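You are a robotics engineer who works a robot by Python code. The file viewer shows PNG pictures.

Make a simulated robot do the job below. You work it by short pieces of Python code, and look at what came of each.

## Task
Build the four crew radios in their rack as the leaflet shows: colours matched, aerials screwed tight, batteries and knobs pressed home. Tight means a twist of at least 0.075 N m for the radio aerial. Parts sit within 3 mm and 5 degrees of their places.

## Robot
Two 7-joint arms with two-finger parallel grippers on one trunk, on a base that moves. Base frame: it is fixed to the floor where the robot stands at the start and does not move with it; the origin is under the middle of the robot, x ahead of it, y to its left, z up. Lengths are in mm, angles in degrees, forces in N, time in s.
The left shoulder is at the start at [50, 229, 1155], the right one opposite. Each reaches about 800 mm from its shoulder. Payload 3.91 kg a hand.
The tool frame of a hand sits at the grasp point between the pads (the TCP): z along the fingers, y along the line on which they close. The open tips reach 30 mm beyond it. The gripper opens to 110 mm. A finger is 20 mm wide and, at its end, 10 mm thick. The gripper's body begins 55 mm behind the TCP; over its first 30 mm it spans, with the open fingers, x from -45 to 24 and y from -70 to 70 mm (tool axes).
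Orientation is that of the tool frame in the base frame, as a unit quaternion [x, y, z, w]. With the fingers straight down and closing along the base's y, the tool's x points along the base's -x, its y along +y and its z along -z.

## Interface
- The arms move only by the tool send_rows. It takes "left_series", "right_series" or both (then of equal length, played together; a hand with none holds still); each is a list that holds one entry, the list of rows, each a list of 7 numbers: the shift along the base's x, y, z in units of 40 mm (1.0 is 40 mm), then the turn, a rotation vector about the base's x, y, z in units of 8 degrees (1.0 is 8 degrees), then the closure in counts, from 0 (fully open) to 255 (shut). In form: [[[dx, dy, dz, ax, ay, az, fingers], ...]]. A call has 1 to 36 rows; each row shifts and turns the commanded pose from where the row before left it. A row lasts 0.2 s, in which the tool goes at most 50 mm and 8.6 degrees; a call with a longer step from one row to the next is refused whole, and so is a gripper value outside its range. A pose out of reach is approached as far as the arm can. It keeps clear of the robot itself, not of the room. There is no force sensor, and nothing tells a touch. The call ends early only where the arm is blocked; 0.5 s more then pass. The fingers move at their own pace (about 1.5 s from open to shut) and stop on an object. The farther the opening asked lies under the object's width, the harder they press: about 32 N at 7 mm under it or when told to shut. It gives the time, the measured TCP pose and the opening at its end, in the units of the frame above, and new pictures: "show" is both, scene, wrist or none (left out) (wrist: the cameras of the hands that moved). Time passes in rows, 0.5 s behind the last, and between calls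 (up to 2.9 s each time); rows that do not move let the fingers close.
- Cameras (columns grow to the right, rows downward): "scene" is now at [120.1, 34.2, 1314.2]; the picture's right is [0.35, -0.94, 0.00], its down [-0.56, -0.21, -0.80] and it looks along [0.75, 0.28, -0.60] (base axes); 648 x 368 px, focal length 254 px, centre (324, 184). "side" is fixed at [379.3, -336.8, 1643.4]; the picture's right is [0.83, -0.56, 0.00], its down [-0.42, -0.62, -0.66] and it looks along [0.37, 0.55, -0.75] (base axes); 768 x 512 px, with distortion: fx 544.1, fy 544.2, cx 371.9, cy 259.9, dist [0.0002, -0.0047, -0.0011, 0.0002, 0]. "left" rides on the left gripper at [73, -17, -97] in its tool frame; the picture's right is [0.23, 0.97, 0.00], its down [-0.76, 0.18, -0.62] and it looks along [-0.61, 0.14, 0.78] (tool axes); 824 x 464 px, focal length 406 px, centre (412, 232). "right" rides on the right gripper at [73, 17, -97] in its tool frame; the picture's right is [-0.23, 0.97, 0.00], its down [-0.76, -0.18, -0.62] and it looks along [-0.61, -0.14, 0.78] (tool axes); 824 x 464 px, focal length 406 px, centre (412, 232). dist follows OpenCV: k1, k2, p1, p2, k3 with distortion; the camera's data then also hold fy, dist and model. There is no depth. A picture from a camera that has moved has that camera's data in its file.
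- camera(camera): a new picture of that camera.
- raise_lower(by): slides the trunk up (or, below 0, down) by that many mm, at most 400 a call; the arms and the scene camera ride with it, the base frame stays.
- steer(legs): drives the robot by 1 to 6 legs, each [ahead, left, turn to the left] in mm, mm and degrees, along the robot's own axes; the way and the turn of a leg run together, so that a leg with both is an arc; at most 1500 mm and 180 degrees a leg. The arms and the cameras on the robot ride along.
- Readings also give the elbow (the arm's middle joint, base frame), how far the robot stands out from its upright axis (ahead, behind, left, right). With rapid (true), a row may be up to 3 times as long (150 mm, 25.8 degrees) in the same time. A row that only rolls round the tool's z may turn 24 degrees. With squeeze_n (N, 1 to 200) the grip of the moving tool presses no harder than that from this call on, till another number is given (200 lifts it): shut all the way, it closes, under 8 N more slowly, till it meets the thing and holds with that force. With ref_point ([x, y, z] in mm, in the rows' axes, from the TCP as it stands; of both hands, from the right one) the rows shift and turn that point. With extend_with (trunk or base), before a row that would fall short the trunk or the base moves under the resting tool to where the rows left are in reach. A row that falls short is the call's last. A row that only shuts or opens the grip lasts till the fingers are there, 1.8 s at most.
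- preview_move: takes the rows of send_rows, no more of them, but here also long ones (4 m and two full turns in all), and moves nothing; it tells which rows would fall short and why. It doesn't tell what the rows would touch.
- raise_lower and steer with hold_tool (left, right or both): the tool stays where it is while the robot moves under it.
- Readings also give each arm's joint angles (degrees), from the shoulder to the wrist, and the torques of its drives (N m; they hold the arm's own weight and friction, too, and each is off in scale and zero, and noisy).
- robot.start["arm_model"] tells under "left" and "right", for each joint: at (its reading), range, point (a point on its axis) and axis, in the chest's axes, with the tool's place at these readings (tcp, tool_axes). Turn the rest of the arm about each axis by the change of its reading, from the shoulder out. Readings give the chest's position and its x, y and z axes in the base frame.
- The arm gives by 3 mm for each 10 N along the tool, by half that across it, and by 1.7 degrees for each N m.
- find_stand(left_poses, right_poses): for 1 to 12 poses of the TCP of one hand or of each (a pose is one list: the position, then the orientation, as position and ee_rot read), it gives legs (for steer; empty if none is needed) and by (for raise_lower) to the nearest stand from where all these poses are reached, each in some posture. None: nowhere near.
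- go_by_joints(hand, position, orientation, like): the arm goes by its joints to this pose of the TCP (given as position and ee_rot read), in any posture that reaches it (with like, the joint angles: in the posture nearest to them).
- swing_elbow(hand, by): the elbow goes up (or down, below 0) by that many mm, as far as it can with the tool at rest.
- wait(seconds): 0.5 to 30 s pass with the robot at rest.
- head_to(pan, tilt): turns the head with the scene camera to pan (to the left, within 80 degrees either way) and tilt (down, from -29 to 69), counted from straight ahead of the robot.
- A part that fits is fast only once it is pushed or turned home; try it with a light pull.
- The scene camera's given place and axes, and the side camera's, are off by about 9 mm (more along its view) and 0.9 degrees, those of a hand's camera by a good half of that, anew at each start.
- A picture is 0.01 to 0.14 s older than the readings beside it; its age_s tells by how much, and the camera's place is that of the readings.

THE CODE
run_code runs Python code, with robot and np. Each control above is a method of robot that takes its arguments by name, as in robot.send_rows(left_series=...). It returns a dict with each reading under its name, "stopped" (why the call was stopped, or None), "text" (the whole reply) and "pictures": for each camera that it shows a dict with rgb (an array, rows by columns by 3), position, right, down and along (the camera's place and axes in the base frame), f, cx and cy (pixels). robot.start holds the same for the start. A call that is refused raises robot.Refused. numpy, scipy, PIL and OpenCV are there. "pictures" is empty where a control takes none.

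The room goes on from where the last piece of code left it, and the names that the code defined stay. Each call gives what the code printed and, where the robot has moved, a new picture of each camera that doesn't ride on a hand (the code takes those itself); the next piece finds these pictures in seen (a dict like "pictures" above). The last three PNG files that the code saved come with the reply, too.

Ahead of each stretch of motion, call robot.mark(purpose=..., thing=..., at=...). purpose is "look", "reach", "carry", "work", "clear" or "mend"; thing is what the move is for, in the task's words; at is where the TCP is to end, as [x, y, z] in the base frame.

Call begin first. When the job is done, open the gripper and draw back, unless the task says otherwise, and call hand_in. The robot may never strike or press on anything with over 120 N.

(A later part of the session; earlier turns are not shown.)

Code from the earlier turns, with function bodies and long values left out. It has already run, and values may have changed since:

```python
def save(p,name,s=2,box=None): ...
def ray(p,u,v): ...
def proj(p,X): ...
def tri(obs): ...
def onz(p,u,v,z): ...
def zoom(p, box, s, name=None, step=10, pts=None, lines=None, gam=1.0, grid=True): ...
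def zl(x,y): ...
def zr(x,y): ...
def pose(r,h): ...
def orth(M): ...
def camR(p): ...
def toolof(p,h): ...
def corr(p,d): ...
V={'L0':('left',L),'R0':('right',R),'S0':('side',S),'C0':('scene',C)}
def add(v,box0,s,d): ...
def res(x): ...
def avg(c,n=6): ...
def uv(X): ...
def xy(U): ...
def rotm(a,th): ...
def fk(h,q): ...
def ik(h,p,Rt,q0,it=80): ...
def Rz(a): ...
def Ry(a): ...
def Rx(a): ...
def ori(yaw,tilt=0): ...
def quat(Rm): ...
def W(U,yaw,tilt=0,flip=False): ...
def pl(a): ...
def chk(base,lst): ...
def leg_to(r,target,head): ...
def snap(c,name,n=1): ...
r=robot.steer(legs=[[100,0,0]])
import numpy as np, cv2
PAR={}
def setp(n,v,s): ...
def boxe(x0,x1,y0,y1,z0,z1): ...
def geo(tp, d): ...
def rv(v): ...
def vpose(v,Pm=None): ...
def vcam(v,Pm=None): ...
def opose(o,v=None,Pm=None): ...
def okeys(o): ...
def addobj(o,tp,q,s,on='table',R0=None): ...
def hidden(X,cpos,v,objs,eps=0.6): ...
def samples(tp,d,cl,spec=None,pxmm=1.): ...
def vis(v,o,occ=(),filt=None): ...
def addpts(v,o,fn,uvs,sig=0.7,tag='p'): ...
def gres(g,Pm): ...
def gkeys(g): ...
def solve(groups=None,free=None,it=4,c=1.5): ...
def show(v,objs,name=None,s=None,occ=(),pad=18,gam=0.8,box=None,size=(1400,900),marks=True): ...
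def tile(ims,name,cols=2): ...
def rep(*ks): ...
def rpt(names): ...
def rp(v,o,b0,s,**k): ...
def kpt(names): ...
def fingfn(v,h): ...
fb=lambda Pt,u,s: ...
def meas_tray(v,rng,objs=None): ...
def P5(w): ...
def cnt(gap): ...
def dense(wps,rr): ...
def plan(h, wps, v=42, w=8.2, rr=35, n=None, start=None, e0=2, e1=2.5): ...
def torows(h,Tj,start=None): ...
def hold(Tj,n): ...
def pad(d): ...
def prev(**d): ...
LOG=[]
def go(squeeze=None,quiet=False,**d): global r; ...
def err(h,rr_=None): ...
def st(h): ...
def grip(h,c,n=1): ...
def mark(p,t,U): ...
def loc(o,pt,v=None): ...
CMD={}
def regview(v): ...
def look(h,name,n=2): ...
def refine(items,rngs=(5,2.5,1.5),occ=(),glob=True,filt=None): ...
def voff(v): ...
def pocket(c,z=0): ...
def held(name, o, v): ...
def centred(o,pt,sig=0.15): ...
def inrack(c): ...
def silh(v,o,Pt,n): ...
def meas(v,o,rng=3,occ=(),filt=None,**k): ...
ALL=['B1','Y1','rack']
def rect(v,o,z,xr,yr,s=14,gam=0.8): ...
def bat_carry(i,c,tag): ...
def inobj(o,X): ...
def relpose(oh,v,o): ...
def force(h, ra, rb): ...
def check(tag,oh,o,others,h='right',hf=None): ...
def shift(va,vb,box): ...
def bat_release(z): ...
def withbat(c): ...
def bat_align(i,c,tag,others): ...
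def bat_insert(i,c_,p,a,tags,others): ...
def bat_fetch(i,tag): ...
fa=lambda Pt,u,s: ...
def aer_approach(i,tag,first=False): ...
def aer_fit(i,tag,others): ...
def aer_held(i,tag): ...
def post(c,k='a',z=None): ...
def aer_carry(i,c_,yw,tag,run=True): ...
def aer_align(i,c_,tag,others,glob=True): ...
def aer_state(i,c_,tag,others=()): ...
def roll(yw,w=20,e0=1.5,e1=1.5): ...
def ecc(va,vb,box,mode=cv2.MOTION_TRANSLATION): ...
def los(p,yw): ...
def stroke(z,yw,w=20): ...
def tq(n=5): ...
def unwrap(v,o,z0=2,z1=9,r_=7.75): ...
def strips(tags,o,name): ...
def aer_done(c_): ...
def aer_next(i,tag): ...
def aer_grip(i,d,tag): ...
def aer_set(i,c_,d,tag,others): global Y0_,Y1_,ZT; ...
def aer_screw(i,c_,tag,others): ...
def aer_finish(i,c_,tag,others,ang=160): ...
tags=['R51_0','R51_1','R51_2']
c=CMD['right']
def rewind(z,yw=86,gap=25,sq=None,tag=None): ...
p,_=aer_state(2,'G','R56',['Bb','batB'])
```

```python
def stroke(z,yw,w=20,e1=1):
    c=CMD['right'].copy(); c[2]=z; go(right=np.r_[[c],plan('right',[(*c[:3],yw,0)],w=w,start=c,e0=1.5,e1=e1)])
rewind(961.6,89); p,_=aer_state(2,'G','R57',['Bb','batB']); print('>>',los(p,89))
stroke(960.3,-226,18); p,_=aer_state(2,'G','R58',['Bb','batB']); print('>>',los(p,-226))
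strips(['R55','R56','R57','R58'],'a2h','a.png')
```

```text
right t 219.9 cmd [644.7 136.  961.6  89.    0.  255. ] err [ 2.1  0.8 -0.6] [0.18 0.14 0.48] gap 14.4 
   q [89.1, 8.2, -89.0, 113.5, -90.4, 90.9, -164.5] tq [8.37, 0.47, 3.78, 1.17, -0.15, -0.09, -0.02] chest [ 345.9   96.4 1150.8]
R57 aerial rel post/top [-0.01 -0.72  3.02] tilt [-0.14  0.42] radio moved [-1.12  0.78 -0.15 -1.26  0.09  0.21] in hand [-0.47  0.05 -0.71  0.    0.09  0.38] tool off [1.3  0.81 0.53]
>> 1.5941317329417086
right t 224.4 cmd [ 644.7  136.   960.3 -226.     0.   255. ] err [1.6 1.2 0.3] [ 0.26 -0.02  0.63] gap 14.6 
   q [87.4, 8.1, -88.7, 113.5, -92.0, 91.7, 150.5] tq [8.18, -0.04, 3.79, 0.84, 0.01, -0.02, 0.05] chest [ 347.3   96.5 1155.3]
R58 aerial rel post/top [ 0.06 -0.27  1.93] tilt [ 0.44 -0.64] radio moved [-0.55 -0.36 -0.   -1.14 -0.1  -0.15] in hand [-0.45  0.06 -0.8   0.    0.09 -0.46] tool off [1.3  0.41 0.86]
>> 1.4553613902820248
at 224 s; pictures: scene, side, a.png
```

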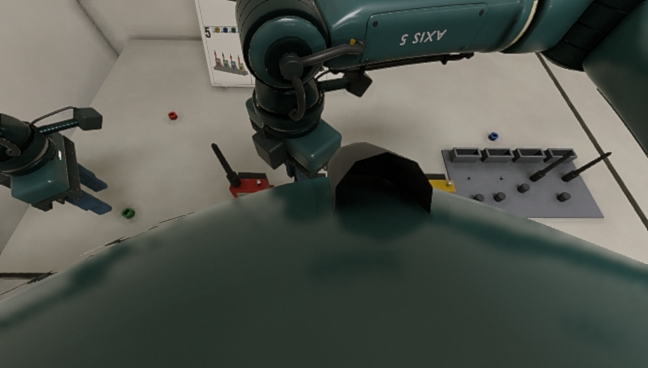

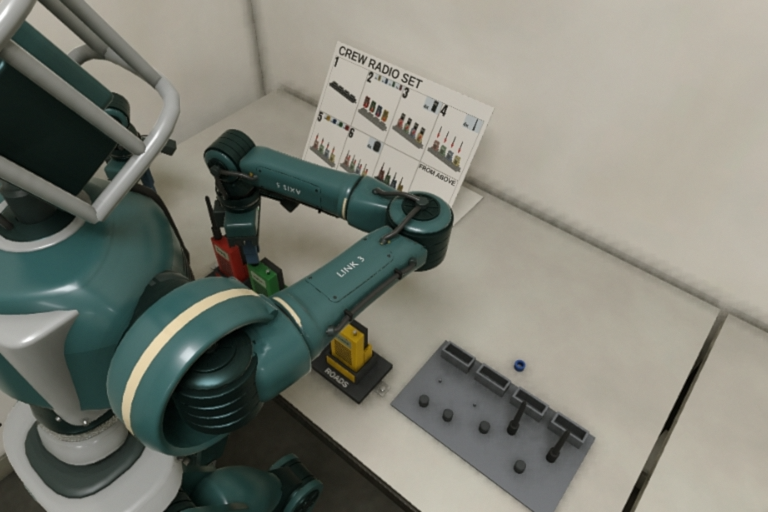

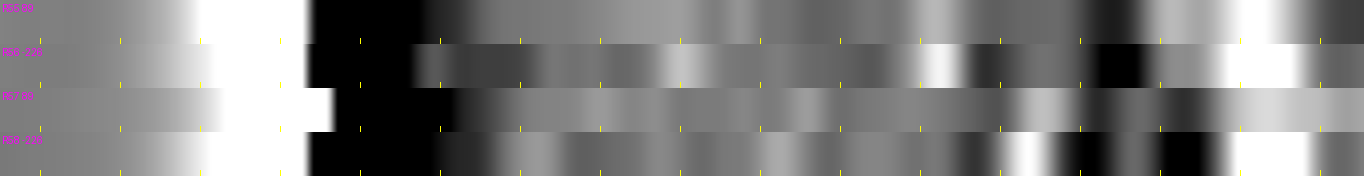

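```python
mark('work','aerial: tighten',CMD['right'])
rewind(961.0,-50); look('right','R59')
stroke(960.0,-155,14); p,_=aer_state(2,'G','R60',['Bb','batB']); print('>>',los(p,-155))
strips(['R58','R59','R60'],'a2h','a.png')
```

```text
right t 228.1 cmd [644.7 136.  961.  -50.    0.  255. ] err [1.4 2.4 1.3] [-0.22 -0.13  0.46] gap 14.6 
   q [88.7, 7.9, -89.6, 113.3, -91.0, 90.9, -25.3] tq [8.93, 0.74, 3.58, 0.82, -0.62, -0.03, -0.03] chest [ 347.2   96.5 1155.4]
right t 230.5 cmd [ 644.7  136.   960.  -155.     0.   255. ] err [1.3 0.3 1.1] [0.21 0.25 0.39] gap 14.6 
   q [87.4, 8.3, -88.8, 113.5, -91.8, 91.5, 79.5] tq [8.37, 1.32, 3.66, 0.81, -0.28, 0.08, -0.01] chest [ 347.2   96.5 1155.3]
R60 aerial rel post/top [ 0.11 -0.11  1.71] tilt [0.11 0.05] radio moved [-0.24  0.37  0.36 -1.03  0.4  -0.04] in hand [-0.81  0.01 -0.79  0.    0.26  0.36] tool off [1.99 0.28 1.48]
>> 1.6087961451547927
at 230 s; pictures: scene, side, a.png
```

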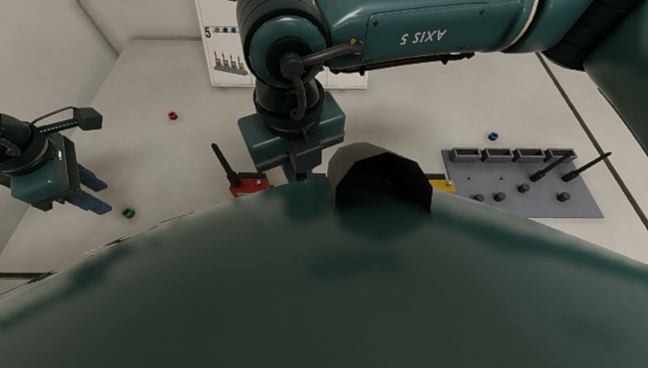

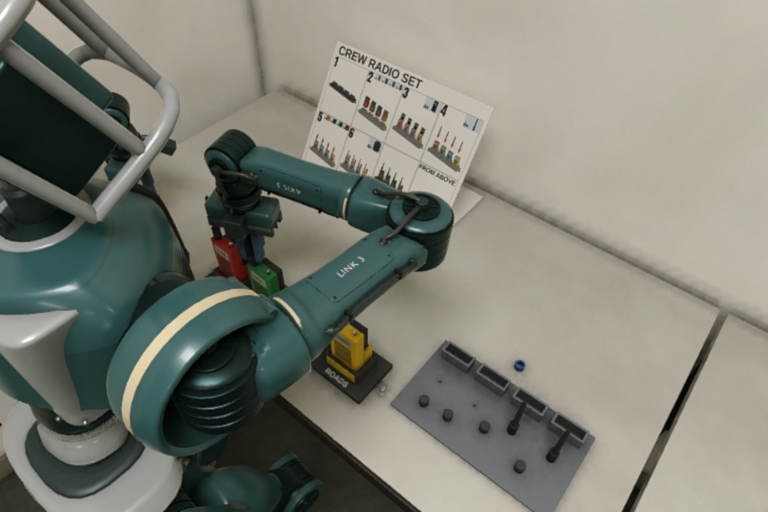

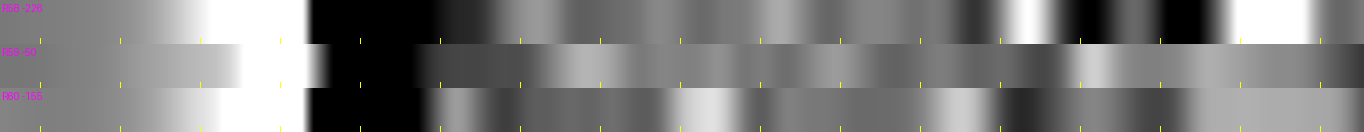

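```python
c=CMD['right']; go(right=plan('right',[(*c[:3],-200,0)],w=12,e0=1.5,e1=1)); p,_=aer_state(2,'G','R61',['Bb','batB']); print(los(p,-200))
strips(['R59','R60','R61'],'a2h','a.png')
tile([zoom(V[v][1],(350,80,450,190),5,gam=0.5) for v in('R59','R60','R61')],'b.png',3)
```

```text
right t 231.9 cmd [ 644.7  136.   960.  -200.     0.   255. ] err [1.5 0.6 1. ] [ 0.22 -0.07  0.26] gap 14.1 
   q [86.9, 8.3, -88.3, 113.7, -92.4, 92.0, 124.7] tq [7.62, 1.76, 3.25, 1.08, 0.16, 0.11, 0.14] chest [ 347.2   96.7 1155.4]
R61 aerial rel post/top [0.25 0.05 1.85] tilt [ 0.5  -0.33] radio moved [-0.53 -0.38  0.03 -0.76  0.05 -0.02] in hand [-0.46 -0.01 -0.49  0.    0.21 -0.39] tool off [1.76 0.26 0.87]
1.4206817898572808
at 232 s; pictures: scene, side, a.png, b.png
```

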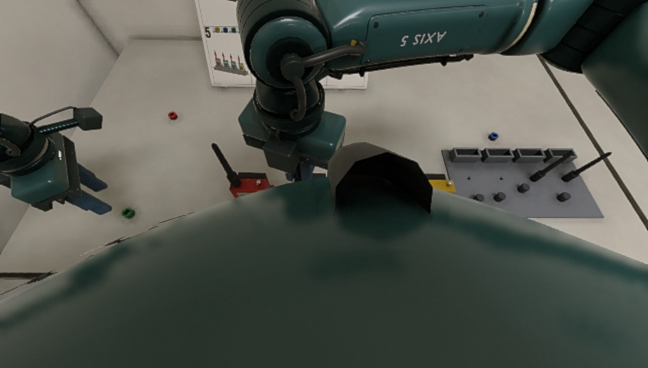

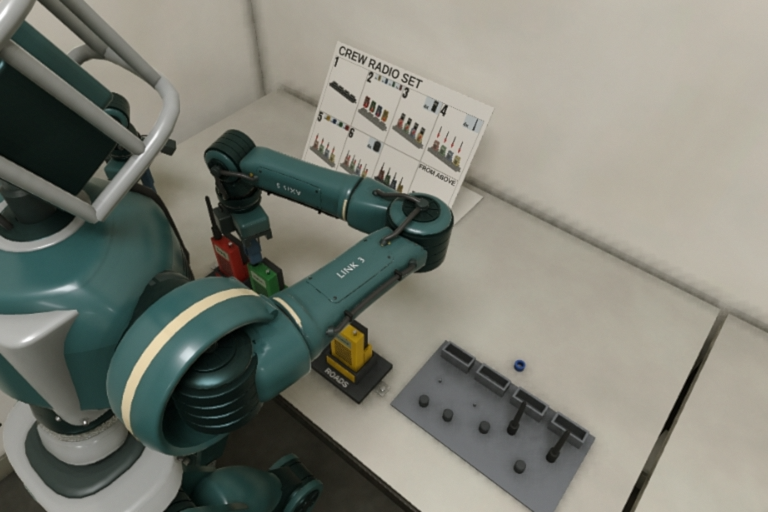

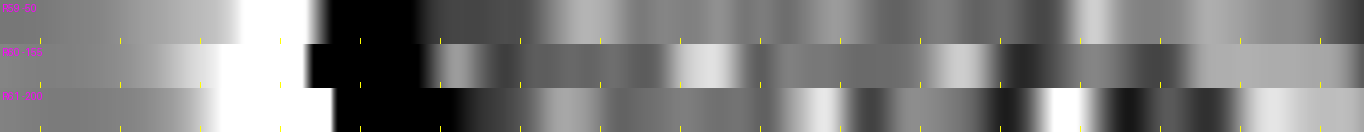

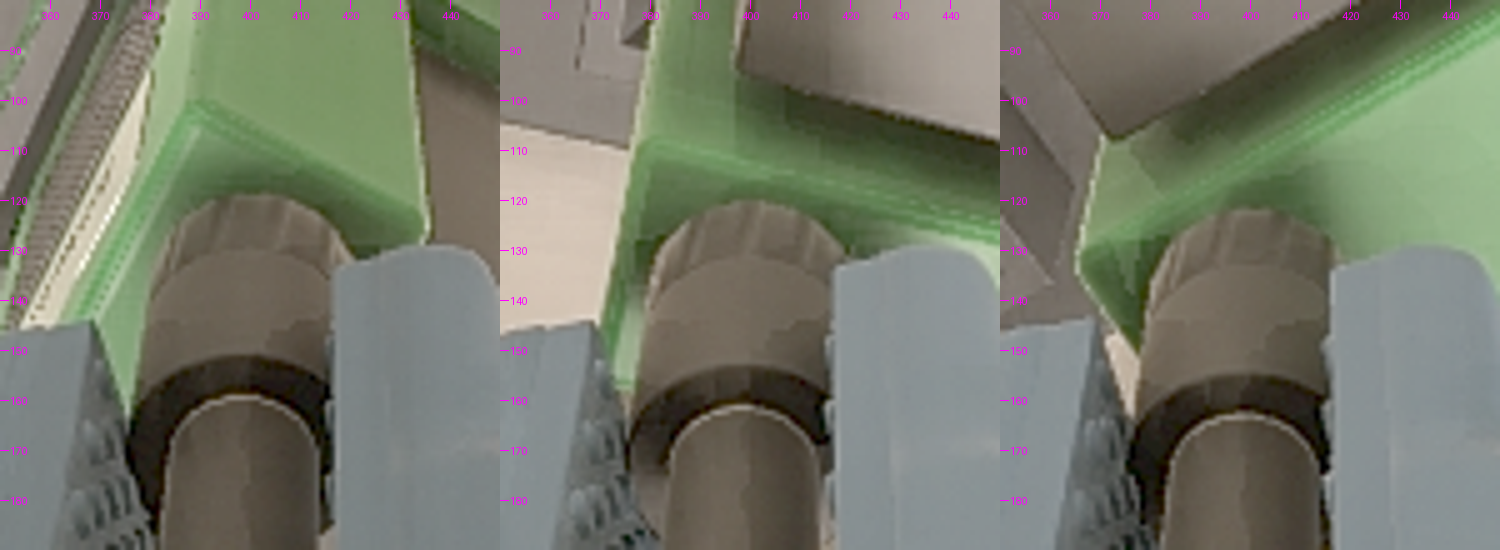

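```python
def aer_grip(i,d,tag):
    c=CMD['right'].copy(); g=(c[0]+d[0],c[1]+d[1],c[2]+d[2]+49.4,c[3],0)
    Tj=plan('right',[g],v=9); go(right=np.r_[Tj,Tj[-1:],[np.r_[Tj[-1][:5],255]]],squeeze=24); look('right',tag); aer_held(i,tag)
aer_done('G'); aer_next(3,'R62'); d=aer_fit(3,'R62',['a4','k3','k4'])
assert np.abs(d[:2]).max()<3
aer_grip(3,d,'R63')
aer_carry(3,'B',70,'R64'); d=aer_align(3,'B','R64',['Yb','batY'])
tile([show('R63',['a3h'],gam=0.55,box=(280,60,520,330),size=(700,700)),show('R64',['a3h','Bb','batB'],gam=0.6,occ=ALL,box=(280,0,540,260),size=(700,700))],'a.png')
```

```text
right t 237.5 cmd [ 730.4 -367.5  855.   -90.     0.   171.5] err [ 2.5 -1.1 -0.8] [-0.07  0.09  0.53] gap 35.4 
   q [65.6, 81.9, -82.3, 99.4, -96.1, 74.4, -72.7] tq [5.08, 7.73, 3.78, 1.58, -0.21, -0.23, 0.02] chest [ 346.1   96.3 1153.6]
(array([ 2.4 , -1.21,  0.62]), array([0.02, 0.07, 0.45]))
d_aer [ 7.87 25.54  5.05  3.78 98.05] +- [0.02 0.12 0.03 0.03 0.21]
aerial - tool [ -2.57   1.31 -72.08]
right t 239.8 cmd [ 727.8 -366.2  832.3  -90.     0.   255. ] err [ 1.8  1.3 -1. ] [-0.07  0.09  0.53] gap 14.4 
   q [63.0, 80.9, -83.5, 98.7, -97.5, 70.8, -71.9] tq [5.5, 7.32, 3.68, 1.24, -0.09, -0.19, -0.04] chest [ 346.2   96.4 1153.6]
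o_a3h [  1.84  -0.07 -48.53   0.     0.02  -0.13] +- [0.25 0.12 0.45 0.   0.14 0.29]
right t 245.1 cmd [645.   37.3 971.5  70.    0.  255. ] err [ 1.3 -0.1 -0.7] [ 0.   -0.26  0.46] gap 14.3 
   q [81.7, 27.0, -80.5, 128.1, -92.5, 99.1, -150.5] tq [8.14, 0.4, 3.56, 1.39, -0.01, -0.08, -0.05] chest [ 346.1   96.3 1153.9]
post - aerial [-1.86 -1.65 -5.75] tool off (array([ 1.05, -0.05,  0.64]), array([ 0.01, -0.1 ,  0.46]))
o_a3h [  1.83  -0.09 -48.49   0.    -0.03  -0.13] +- [0.25 0.12 0.45 0.   0.11 0.25]
o_Bb [ -0.03 -49.64  13.81   0.06   0.01  -0.08] +- [0.1  0.09 0.12 0.1  0.05 0.06]
at 245 s; pictures: scene, side, a.png
```

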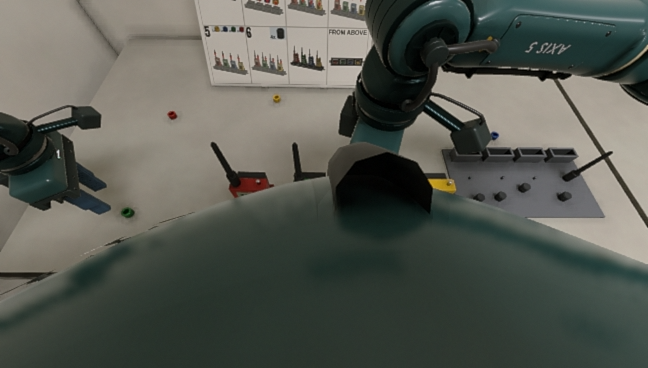

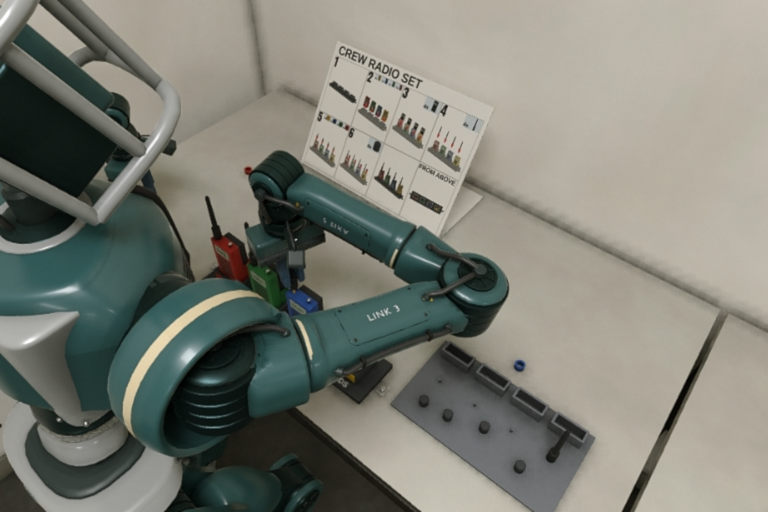

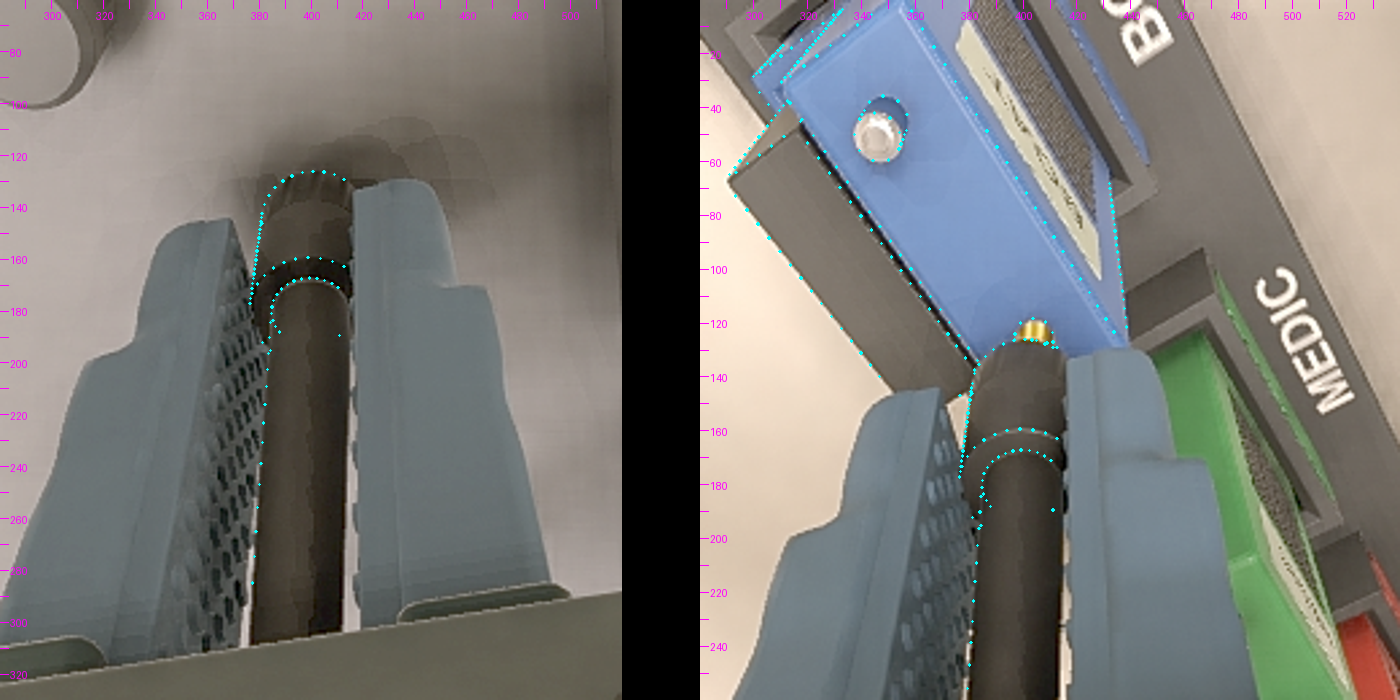

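```python
def aer_set(i,c_,d,tag,others):
    global ZT,Y0_,Y1_
    c=CMD['right'].copy(); j7=r['right_joint angles'][6]; Y0_=c[3]+j7+164; Y1_=Y0_-329
    e=PAR[f'o_a{i}h'][:3]*[1,1,0]; dd=(Rz(c[3])@e-Rz(Y0_)@e)
    t=(c[0]+d[0]+dd[0],c[1]+d[1]+dd[1]); ZT=c[2]+d[2]
    mark('work','aerial: set on its post',(*t,ZT-6))
    go(right=plan('right',[(*t,c[2]-2,Y0_,0),(*t,ZT-6,Y0_,0)],v=3,w=6,rr=1))
    p,im=aer_state(i,c_,tag,others); print('los',los(p,Y0_)); im.save('a.png'); return p
p=aer_set(3,'B',d,'R65',['Yb','batY'])
```

```text
right t 246.8 cmd [643.5  35.5 959.8  83.5   0.  255. ] err [ 2.  -0.5  2.9] [ 0.22 -0.13  0.18] gap 14.3 
   q [80.8, 27.6, -81.6, 128.4, -94.0, 98.2, -164.0] tq [6.65, 1.03, 2.04, 1.6, -0.35, -0.26, -0.02] chest [ 346.    96.4 1154. ]
R65 aerial rel post/top [-0.07 -0.19  4.44] tilt [-0.26 -0.2 ] radio moved [ 0.21  0.14 -0.08 -0.25 -0.09  0.23] in hand [-0.13  0.02  0.26  0.    0.02  0.12] tool off [1.76 0.17 3.11]
los 4.051832912769619
at 247 s; pictures: scene, side, a.png
```

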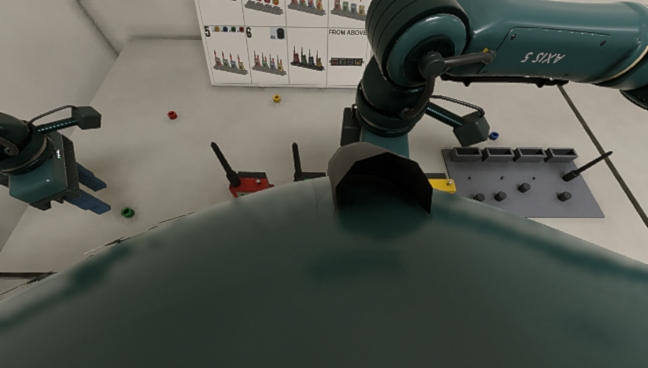

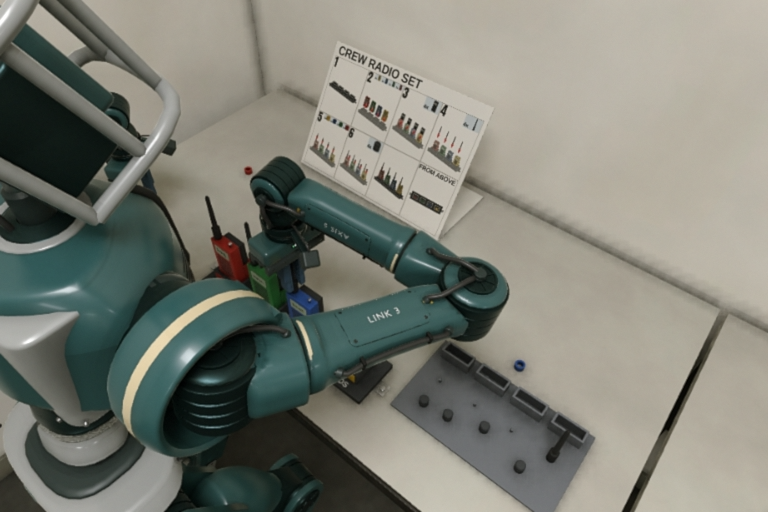

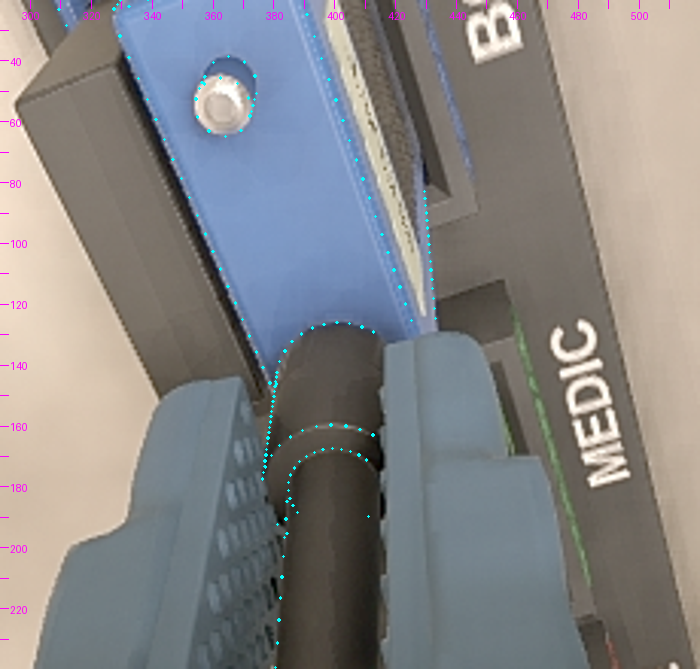

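```python
def stroke_ecc(e,yw,w=18):
    # turn about the held aerial's axis, which lies e mm ahead of the TCP
    global r
    c=CMD['right'].copy(); ev=Rz(c[3])@[e,0,0]; ax=c[:3]+ev
    Tj=plan('right',[(*c[:3],yw,0)],w=w,e0=1.5,e1=1.5); rows=torows('right',Tj); end=Tj[-1].copy(); end[:3]=ax-Rz(yw)@[e,0,0]
    try:
        r=robot.send_rows(right_series=[rows],ref_point=[float(x) for x in xy(ev)]); CMD['right']=end; LOG.append((r,{h:CMD[h].copy() for h in CMD})); assert not r['stopped'],r['text']; st('right')
    except robot.Refused as ex:
        print('refused',ex); Tj=plan('right',[(*c[:3],yw,0)],w=8.4,e0=1,e1=1)
        for q in Tj: q[:3]=ax-Rz(q[3])@[e,0,0]
        go(right=Tj)
    return ax
def rewind(z,yw=86,gap=25,sq=None,at=None):
    c=CMD['right'].copy(); a=c.copy(); a[5]=cnt(gap); b=a.copy(); b[2]=z
    if at is not None: b[:2]=at[:2]
    Tj=plan('right',[(*b[:3],yw,0)],w=23.5,start=b,e0=1.3,e1=1.5); e=Tj[-1].copy(); e[5]=255
    go(right=np.r_[[a],[b],Tj,[e]],quiet=True,squeeze=sq); st('right')
mark('work','aerial: screw in',CMD['right'])
ax=stroke_ecc(1.75,Y1_,18); p,_=aer_state(3,'B','R66',['Yb','batY']); print('>>',los(p,Y1_))
rewind(ZT-3.4,Y0_,at=ax); PAR['o_a3h'][0]=0; PAR['o_a3h'][2]-=0.8; p,_=aer_state(3,'B','R67',['Yb','batY']); print('>>',los(p,Y0_))
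strips(['R65','R66','R67'],'a3h','a.png')
```

```text
right t 251.2 cmd [ 644.5   35.7  959.8 -245.5    0.   255. ] err [ 2.9 -0.   0.8] [-0.08 -0.09  0.27] gap 14.3 
   q [78.2, 27.3, -80.1, 128.2, -95.7, 99.8, 164.3] tq [6.49, 1.07, 2.38, 1.55, -0.37, -0.18, 0.01] chest [ 346.7   96.  1157.9]
R66 aerial rel post/top [ 0.01 -0.04  2.25] tilt [-0.14 -0.02] radio moved [ 0.33  1.01  0.04 -0.62  0.12  0.11] in hand [-0.09 -0.06  0.08  0.   -0.06  0.03] tool off [1.79 0.8  1.26]
>> 2.1836313136973735
right t 256.2 cmd [643.7  37.3 962.4  83.5   0.  255. ] err [ 2.1  0.5 -0.2] [0.19 0.13 0.59] gap 14.5 
   q [85.0, 27.7, -85.7, 128.0, -92.2, 94.1, -164.3] tq [7.8, 0.76, 3.44, 1.3, -0.16, -0.12, 0.02] chest [ 346.6   96.3 1154.3]
R67 aerial rel post/top [-0.13 -0.32  4.36] tilt [-0.3  -0.44] radio moved [ 0.32 -0.12  0.08 -0.17 -0.14  0.32] in hand [-0.42  0.01  0.79  0.   -0.04 -0.05] tool off [2.11 0.22 0.86]
>> 3.7118160414965753
at 256 s; pictures: scene, side, a.png
```

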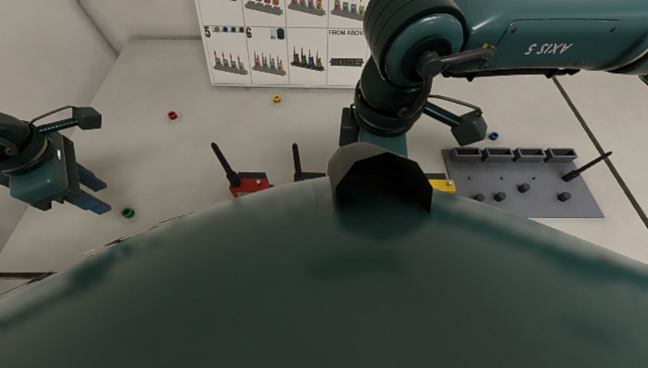

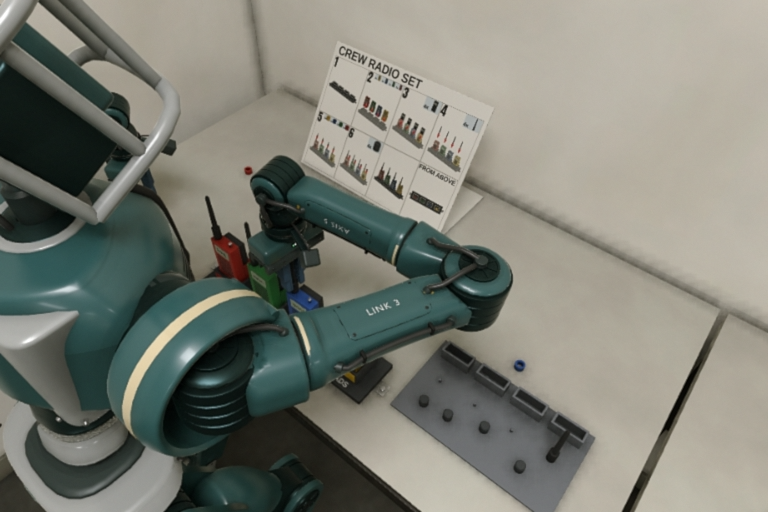

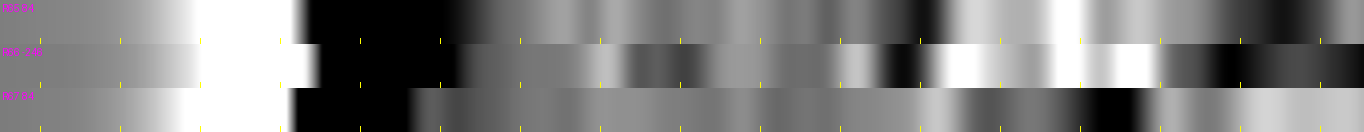

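```python
stroke(ZT-4.9,Y1_,20); p,_=aer_state(3,'B','R68',['Yb','batY']); print('>>',los(p,Y1_))
rewind(ZT-4.2,Y0_); p,_=aer_state(3,'B','R69',['Yb','batY']); print('>>',los(p,Y0_))
stroke(ZT-5.7,Y1_,20); p,_=aer_state(3,'B','R70',['Yb','batY']); print('>>',los(p,Y1_))
tile([zoom(V[v][1],(340,20,460,190),3.8,gam=0.5) for v in('R65','R67','R69','R66','R68','R70')],'a.png',3)
```

```text
right t 260.6 cmd [ 643.7   37.3  960.9 -245.5    0.   255. ] err [2.7 0.8 0.4] [-0.08 -0.09  0.02] gap 14.5 
   q [77.4, 26.8, -79.3, 128.1, -95.9, 100.7, 164.8] tq [7.37, 0.36, 2.82, 1.62, -0.26, -0.16, 0.02] chest [ 347.    96.6 1155.7]
R68 aerial rel post/top [-0.07 -0.31  2.76] tilt [-0.16 -0.58] radio moved [ 0.45  0.07  0.02 -0.49 -0.12  0.25] in hand [-0.36  0.    0.74  0.   -0.08 -0.33] tool off [1.96 0.43 0.73]
>> 2.2669543286383256
right t 265.7 cmd [643.7  37.3 961.6  83.5   0.  255. ] err [3.2 1.3 0.6] [ 0.32 -0.06  0.59] gap 14.5 
   q [84.8, 27.7, -86.0, 127.9, -92.7, 93.9, -164.3] tq [8.07, 0.56, 3.34, 1.4, -0.16, -0.13, -0.06] chest [ 347.1   96.7 1155.9]
R69 aerial rel post/top [-0.01 -0.06  2.89] tilt [-0.18  0.37] radio moved [ 0.27  0.28  0.03 -0.23  0.09  0.58] in hand [-0.6   0.03 -0.1   0.    0.38  0.61] tool off [2.68 0.56 1.14]
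>> 2.7627056593803188
right t 269.9 cmd [ 643.7   37.3  960.1 -245.5    0.   255. ] err [3.1 1.2 0.6] [-0.17  0.15  0.53] gap 14.5 
   q [77.3, 26.7, -79.1, 127.8, -95.8, 100.9, 164.3] tq [7.17, 0.6, 2.81, 1.64, -0.37, -0.02, 0.01] chest [ 347.    96.7 1155.3]
R70 aerial rel post/top [ 0.06 -0.21  1.68] tilt [ 0.18 -0.59] radio moved [ 0.72  0.05  0.04 -0.74 -0.09  0.07] in hand [-0.61 -0.01  0.3   0.   -0.17 -0.45] tool off [2.11 0.8  0.89]
>> 1.2577728960357017
at 270 s; pictures: scene, side, a.png
```

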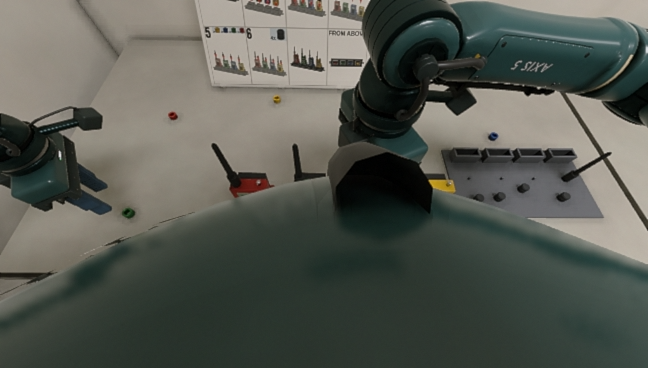

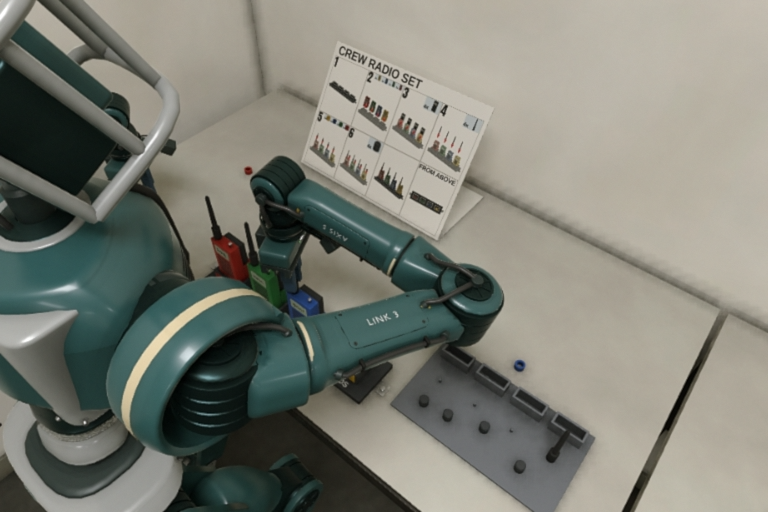

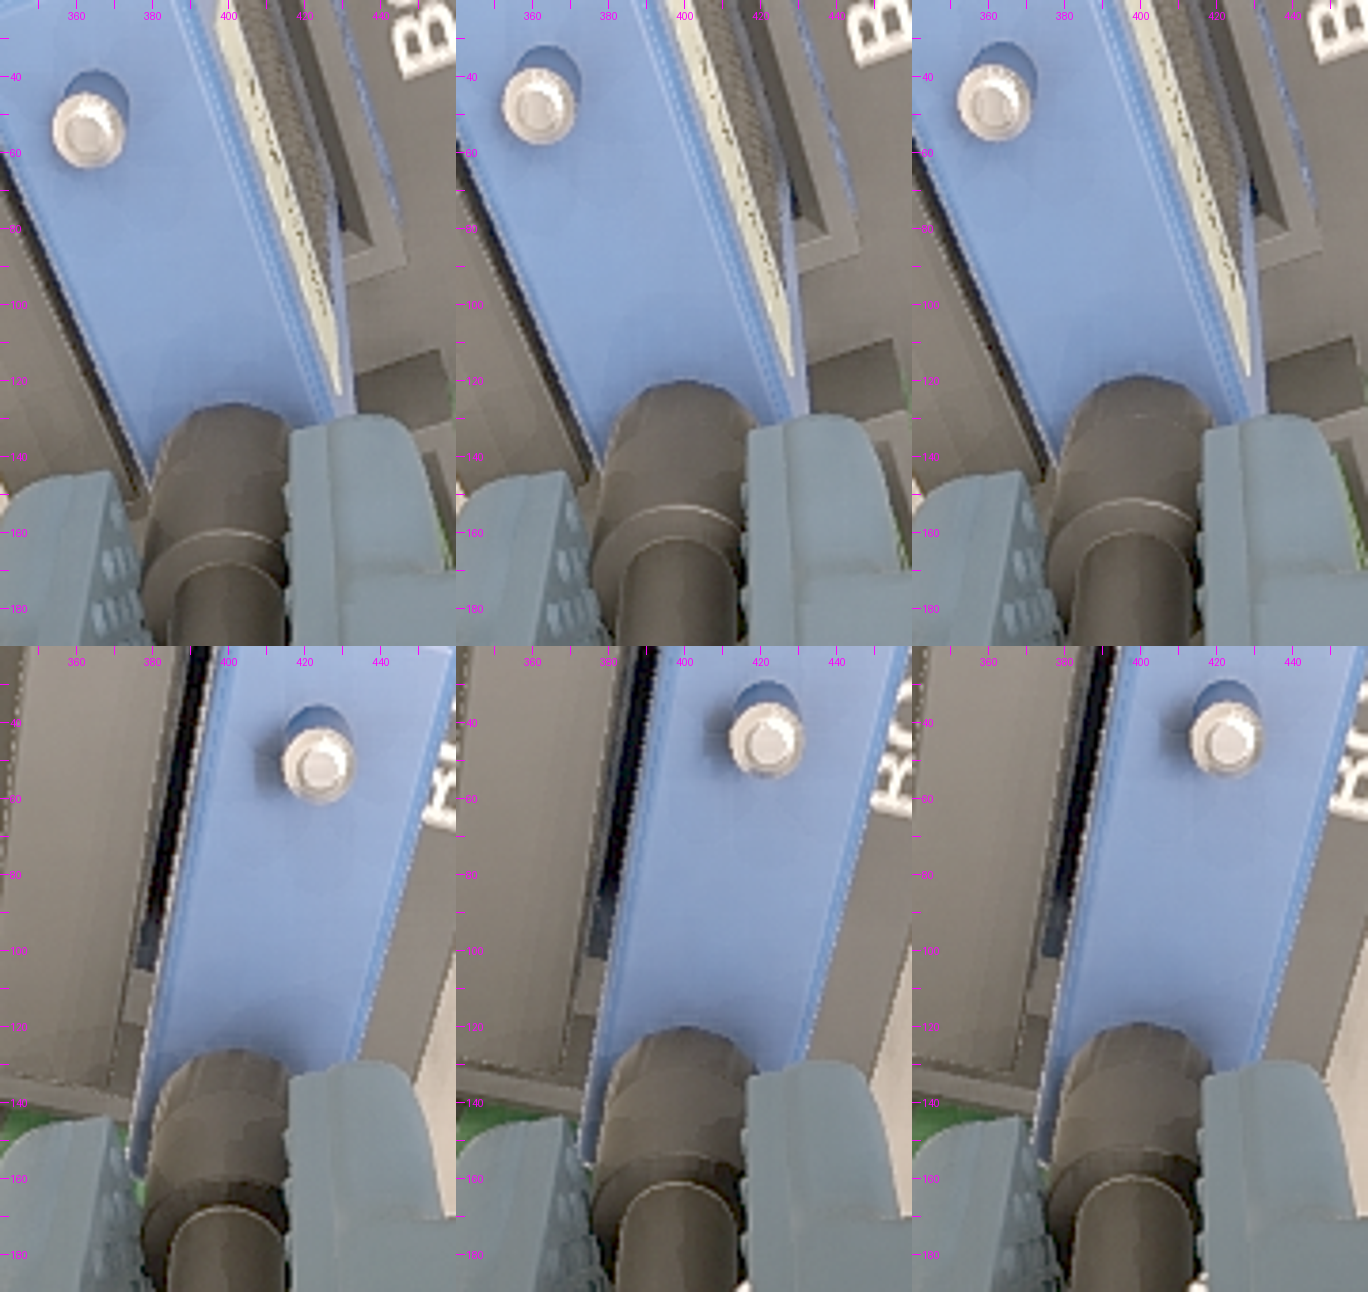

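```python
mark('work','aerial: tighten',CMD['right'])
rewind(ZT-5.0,55); look('right','R71')
stroke(ZT-6.1,-140,14); p,_=aer_state(3,'B','R72',['Yb','batY']); print('>>',los(p,-140))
strips(['R70','R71','R72'],'a3h','a.png')
```

```text
right t 274.5 cmd [643.7  37.3 960.8  55.    0.  255. ] err [ 3.2  1.  -0.4] [ 0.18 -0.18  0.72] gap 14.5 
   q [83.6, 27.8, -85.6, 128.1, -93.7, 94.4, -136.0] tq [7.87, 0.45, 3.16, 1.43, -0.14, -0.09, -0.05] chest [ 347.7   97.3 1158.2]
right t 278.1 cmd [ 643.7   37.3  959.7 -140.     0.   255. ] err [ 3.1 -1.3 -0.2] [-0.05  0.22  0.77] gap 14.5 
   q [80.3, 27.2, -81.5, 128.1, -94.2, 98.4, 58.9] tq [7.72, 0.12, 3.5, 1.24, -0.07, -0.12, 0.03] chest [ 347.3   96.7 1152.9]
R72 aerial rel post/top [ 0.17 -0.16  1.65] tilt [ 0.28 -0.11] radio moved [ 0.58 -0.24 -0.37 -1.46 -0.12 -0.06] in hand [0.03 0.02 0.17 0.   0.   0.06] tool off [2.44 0.09 0.95]
>> 1.5941448350340972
at 278 s; pictures: scene, side, a.png
```

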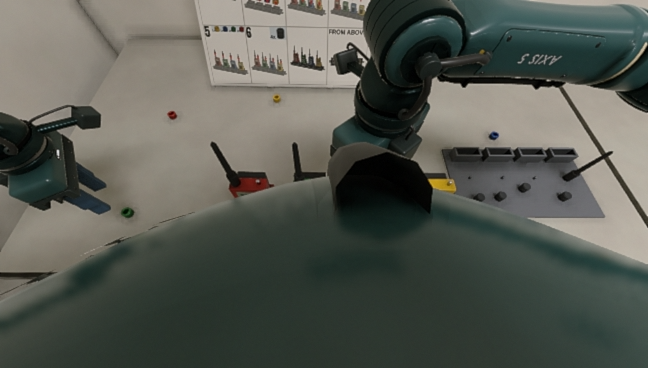

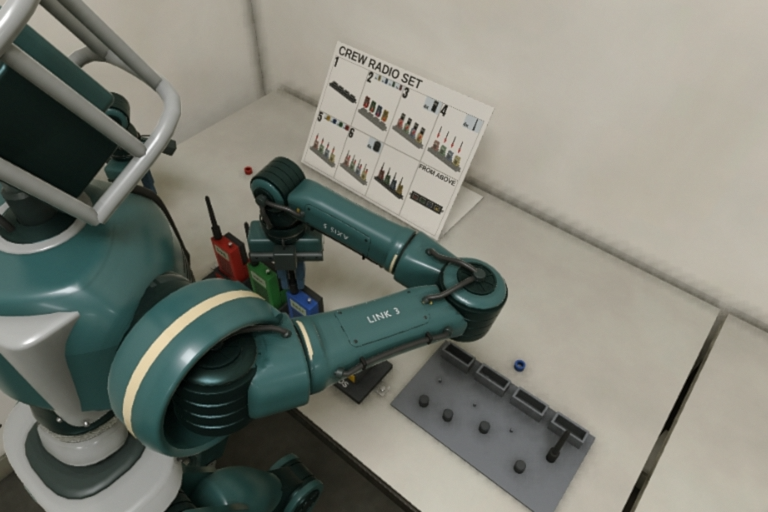

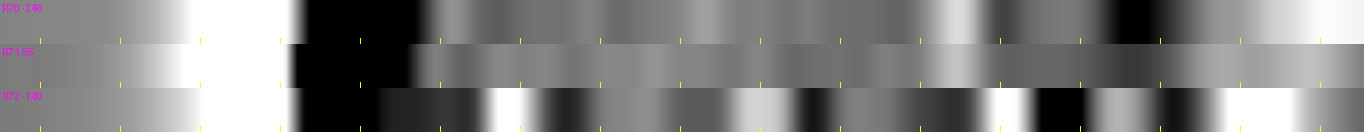

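```python
c=CMD['right']; go(right=plan('right',[(*c[:3],-185,0)],w=12,e0=1.5,e1=1)); p,_=aer_state(3,'B','R73',['Yb','batY']); print(los(p,-185))
strips(['R71','R72','R73'],'a3h','a.png')
```

```text
right t 279.4 cmd [ 643.7   37.3  959.7 -185.     0.   255. ] err [ 3.  -1.2 -0.6] [0.   0.   0.76] gap 14.5 
   q [78.8, 27.1, -80.2, 128.2, -95.0, 99.7, 103.8] tq [7.29, 0.48, 3.29, 1.57, -0.19, -0.04, 0.15] chest [ 347.2   96.8 1152.9]
R73 aerial rel post/top [0.65 0.05 1.98] tilt [ 0.52 -0.17] radio moved [ 0.92 -0.26 -0.19 -0.8   0.01 -0.34] in hand [-0.01 -0.07  0.81  0.   -0.09  0.04] tool off [ 2.36 -0.28  0.82]
0.698800747470619
at 279 s; pictures: scene, side, a.png
```

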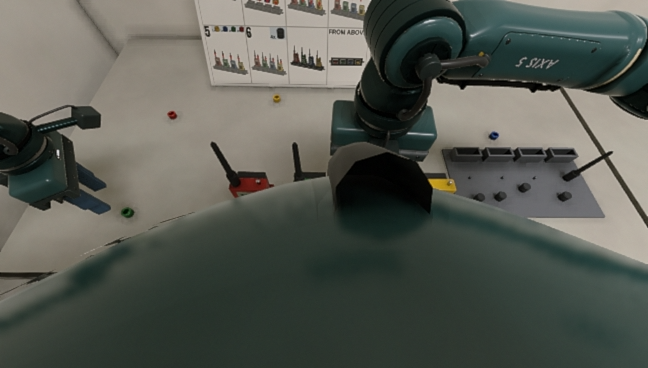

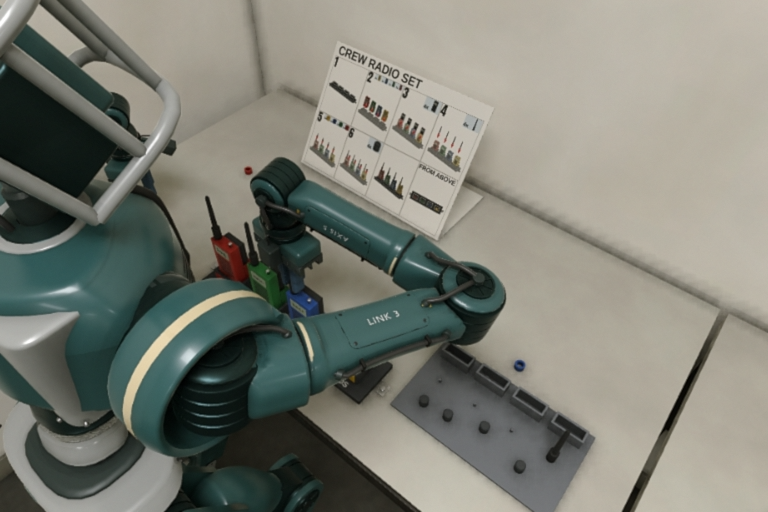

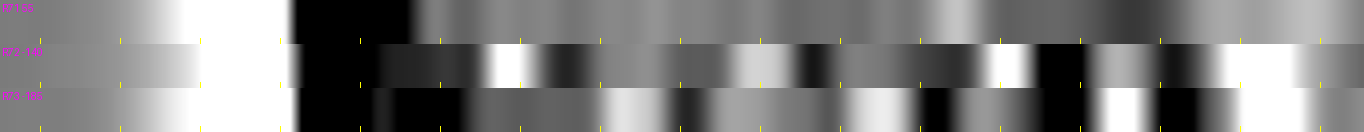

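```python
CMD['right'][:4]+=[2.0,0,0,0.45]   # my copy of the commanded pose had drifted
aer_done('B'); aer_next(4,'R74'); d=aer_fit(4,'R74',['k4'])
assert np.abs(d[:2]).max()<3
d[:2]*=0.7
aer_grip(4,d,'R75')
Tj=aer_carry(4,'Y',55,'',False); prev(right=np.r_[Tj,plan('right',[(*Tj[-1][:2],960,68,0),(*Tj[-1][:2],960,-255,0)],start=Tj[-1])])
show('R75',['a4h'],'a.png',gam=0.55,box=(280,60,520,330),size=(700,700))
```

```text
right t 284.3 cmd [ 730.1 -439.4  855.   -90.     0.   171.5] err [-0.5  1.  -1.8] [-0.14  0.18  0.12] gap 35.8 
   q [62.4, 83.4, -80.0, 87.6, -92.5, 72.7, -86.1] tq [5.36, 9.05, 3.97, 1.36, -0.08, -0.19, 0.02] chest [ 346.4   96.  1156.5]
(array([-0.28, -0.01, -1.67]), array([-0.04,  0.16,  0.1 ]))
d_aer [ 7.88 25.51  5.05  3.79 98.03] +- [0.02 0.11 0.03 0.03 0.2 ]
aerial - tool [  0.35  -0.08 -69.71]
right t 286.7 cmd [ 730.3 -439.4  834.7  -90.     0.   255. ] err [ 1.9  1.3 -1.7] [-0.14  0.18  0.12] gap 14.6 
   q [60.5, 81.9, -80.8, 85.9, -92.8, 70.0, -86.3] tq [5.66, 8.53, 3.79, 1.18, -0.08, -0.14, 0.01] chest [ 346.3   96.1 1156.5]
o_a4h [  0.5   -0.17 -50.36   0.    -0.2    0.02] +- [0.22 0.11 0.43 0.   0.1  0.27]
22 rows; every row is in reach
64 rows; every row is in reach
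at 287 s; pictures: scene, side, a.png
```

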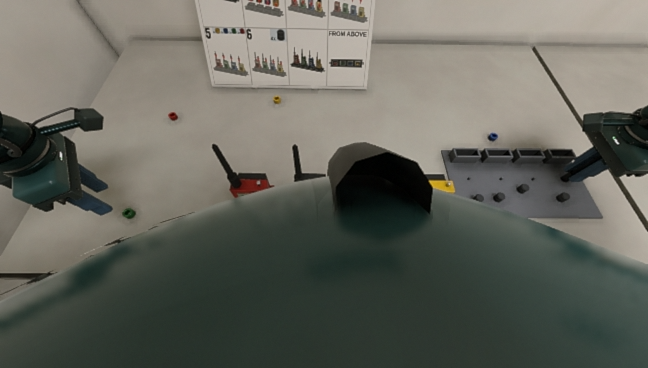

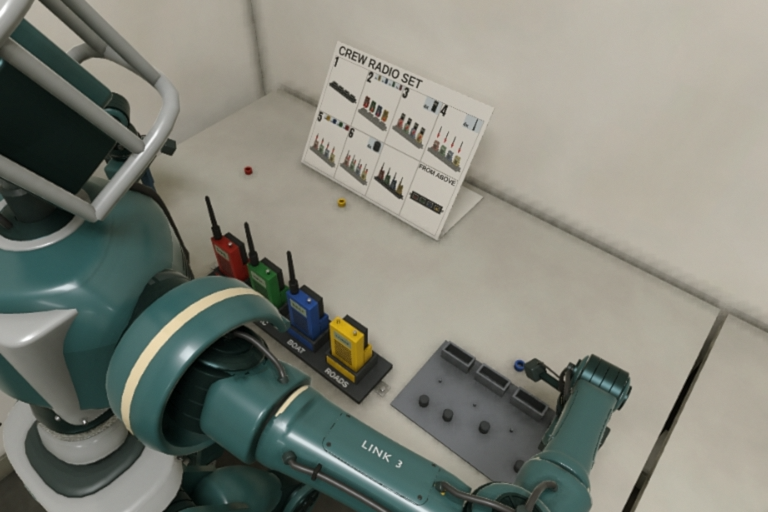

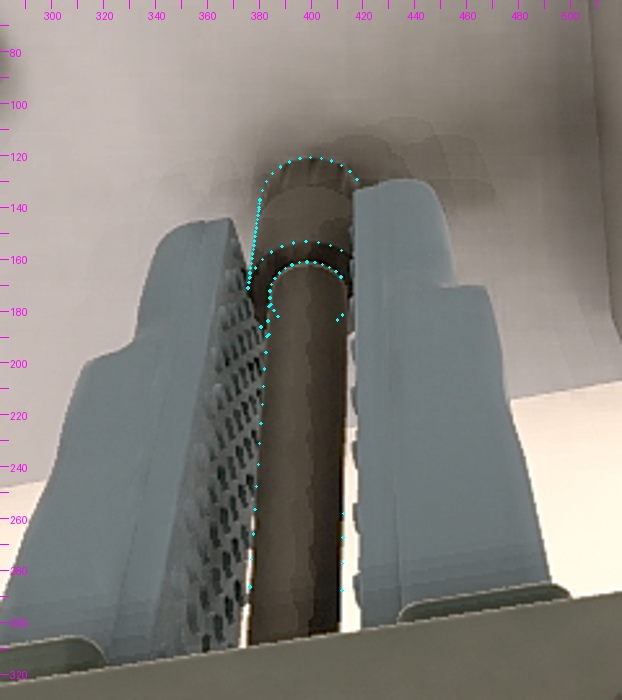

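```python
aer_carry(4,'Y',55,'R76'); d=aer_align(4,'Y','R76',[])
im0=show('R76',['a4h','Yb','batY'],gam=0.6,occ=ALL,box=(270,0,540,260),size=(700,700)); im0.save('b.png')
assert np.abs(d[:2]).max()<3
p=aer_set(4,'Y',d,'R77',[])
```

```text
right t 291.4 cmd [645.7 -63.6 973.5  55.    0.  255. ] err [ 0.1  0.3 -0.4] [ 0.    0.   -0.26] gap 14.5 
   q [79.4, 49.7, -77.8, 137.2, -91.7, 97.8, -148.4] tq [6.62, 1.9, 3.12, 0.93, -0.12, -0.22, -0.02] chest [ 347.2   96.5 1157.6]
post - aerial [ 0.01 -1.05 -5.15] tool off (array([-0.41,  0.7 , -0.  ]), array([ 0.01,  0.05, -0.14]))
o_a4h [  0.5   -0.17 -50.28   0.    -0.2    0.03] +- [0.23 0.11 0.42 0.   0.08 0.22]
o_Yb [   1.06 -150.71   14.08   -0.32   -0.03   -0.21] +- [0.17 0.12 0.15 0.15 0.07 0.09]
right t 293.1 cmd [645.9 -64.7 962.4  70.6   0.  255. ] err [0.4 1.2 1.3] [0.  0.  0.1] gap 14.5 
   q [80.1, 50.3, -79.8, 137.1, -92.4, 96.3, -164.7] tq [5.51, 2.74, 1.81, 1.28, -0.3, -0.05, -0.06] chest [ 346.4   96.1 1155.5]
R77 aerial rel post/top [0.   0.04 4.17] tilt [-0.12 -0.18] radio moved [-0.31 -0.2   0.18  0.18  0.07  0.22] in hand [-0.06  0.1   0.54  0.    0.12 -0.25] tool off [-0.2   0.38  2.22]
los 4.254065610392124
at 293 s; pictures: scene, side, b.png, a.png
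```

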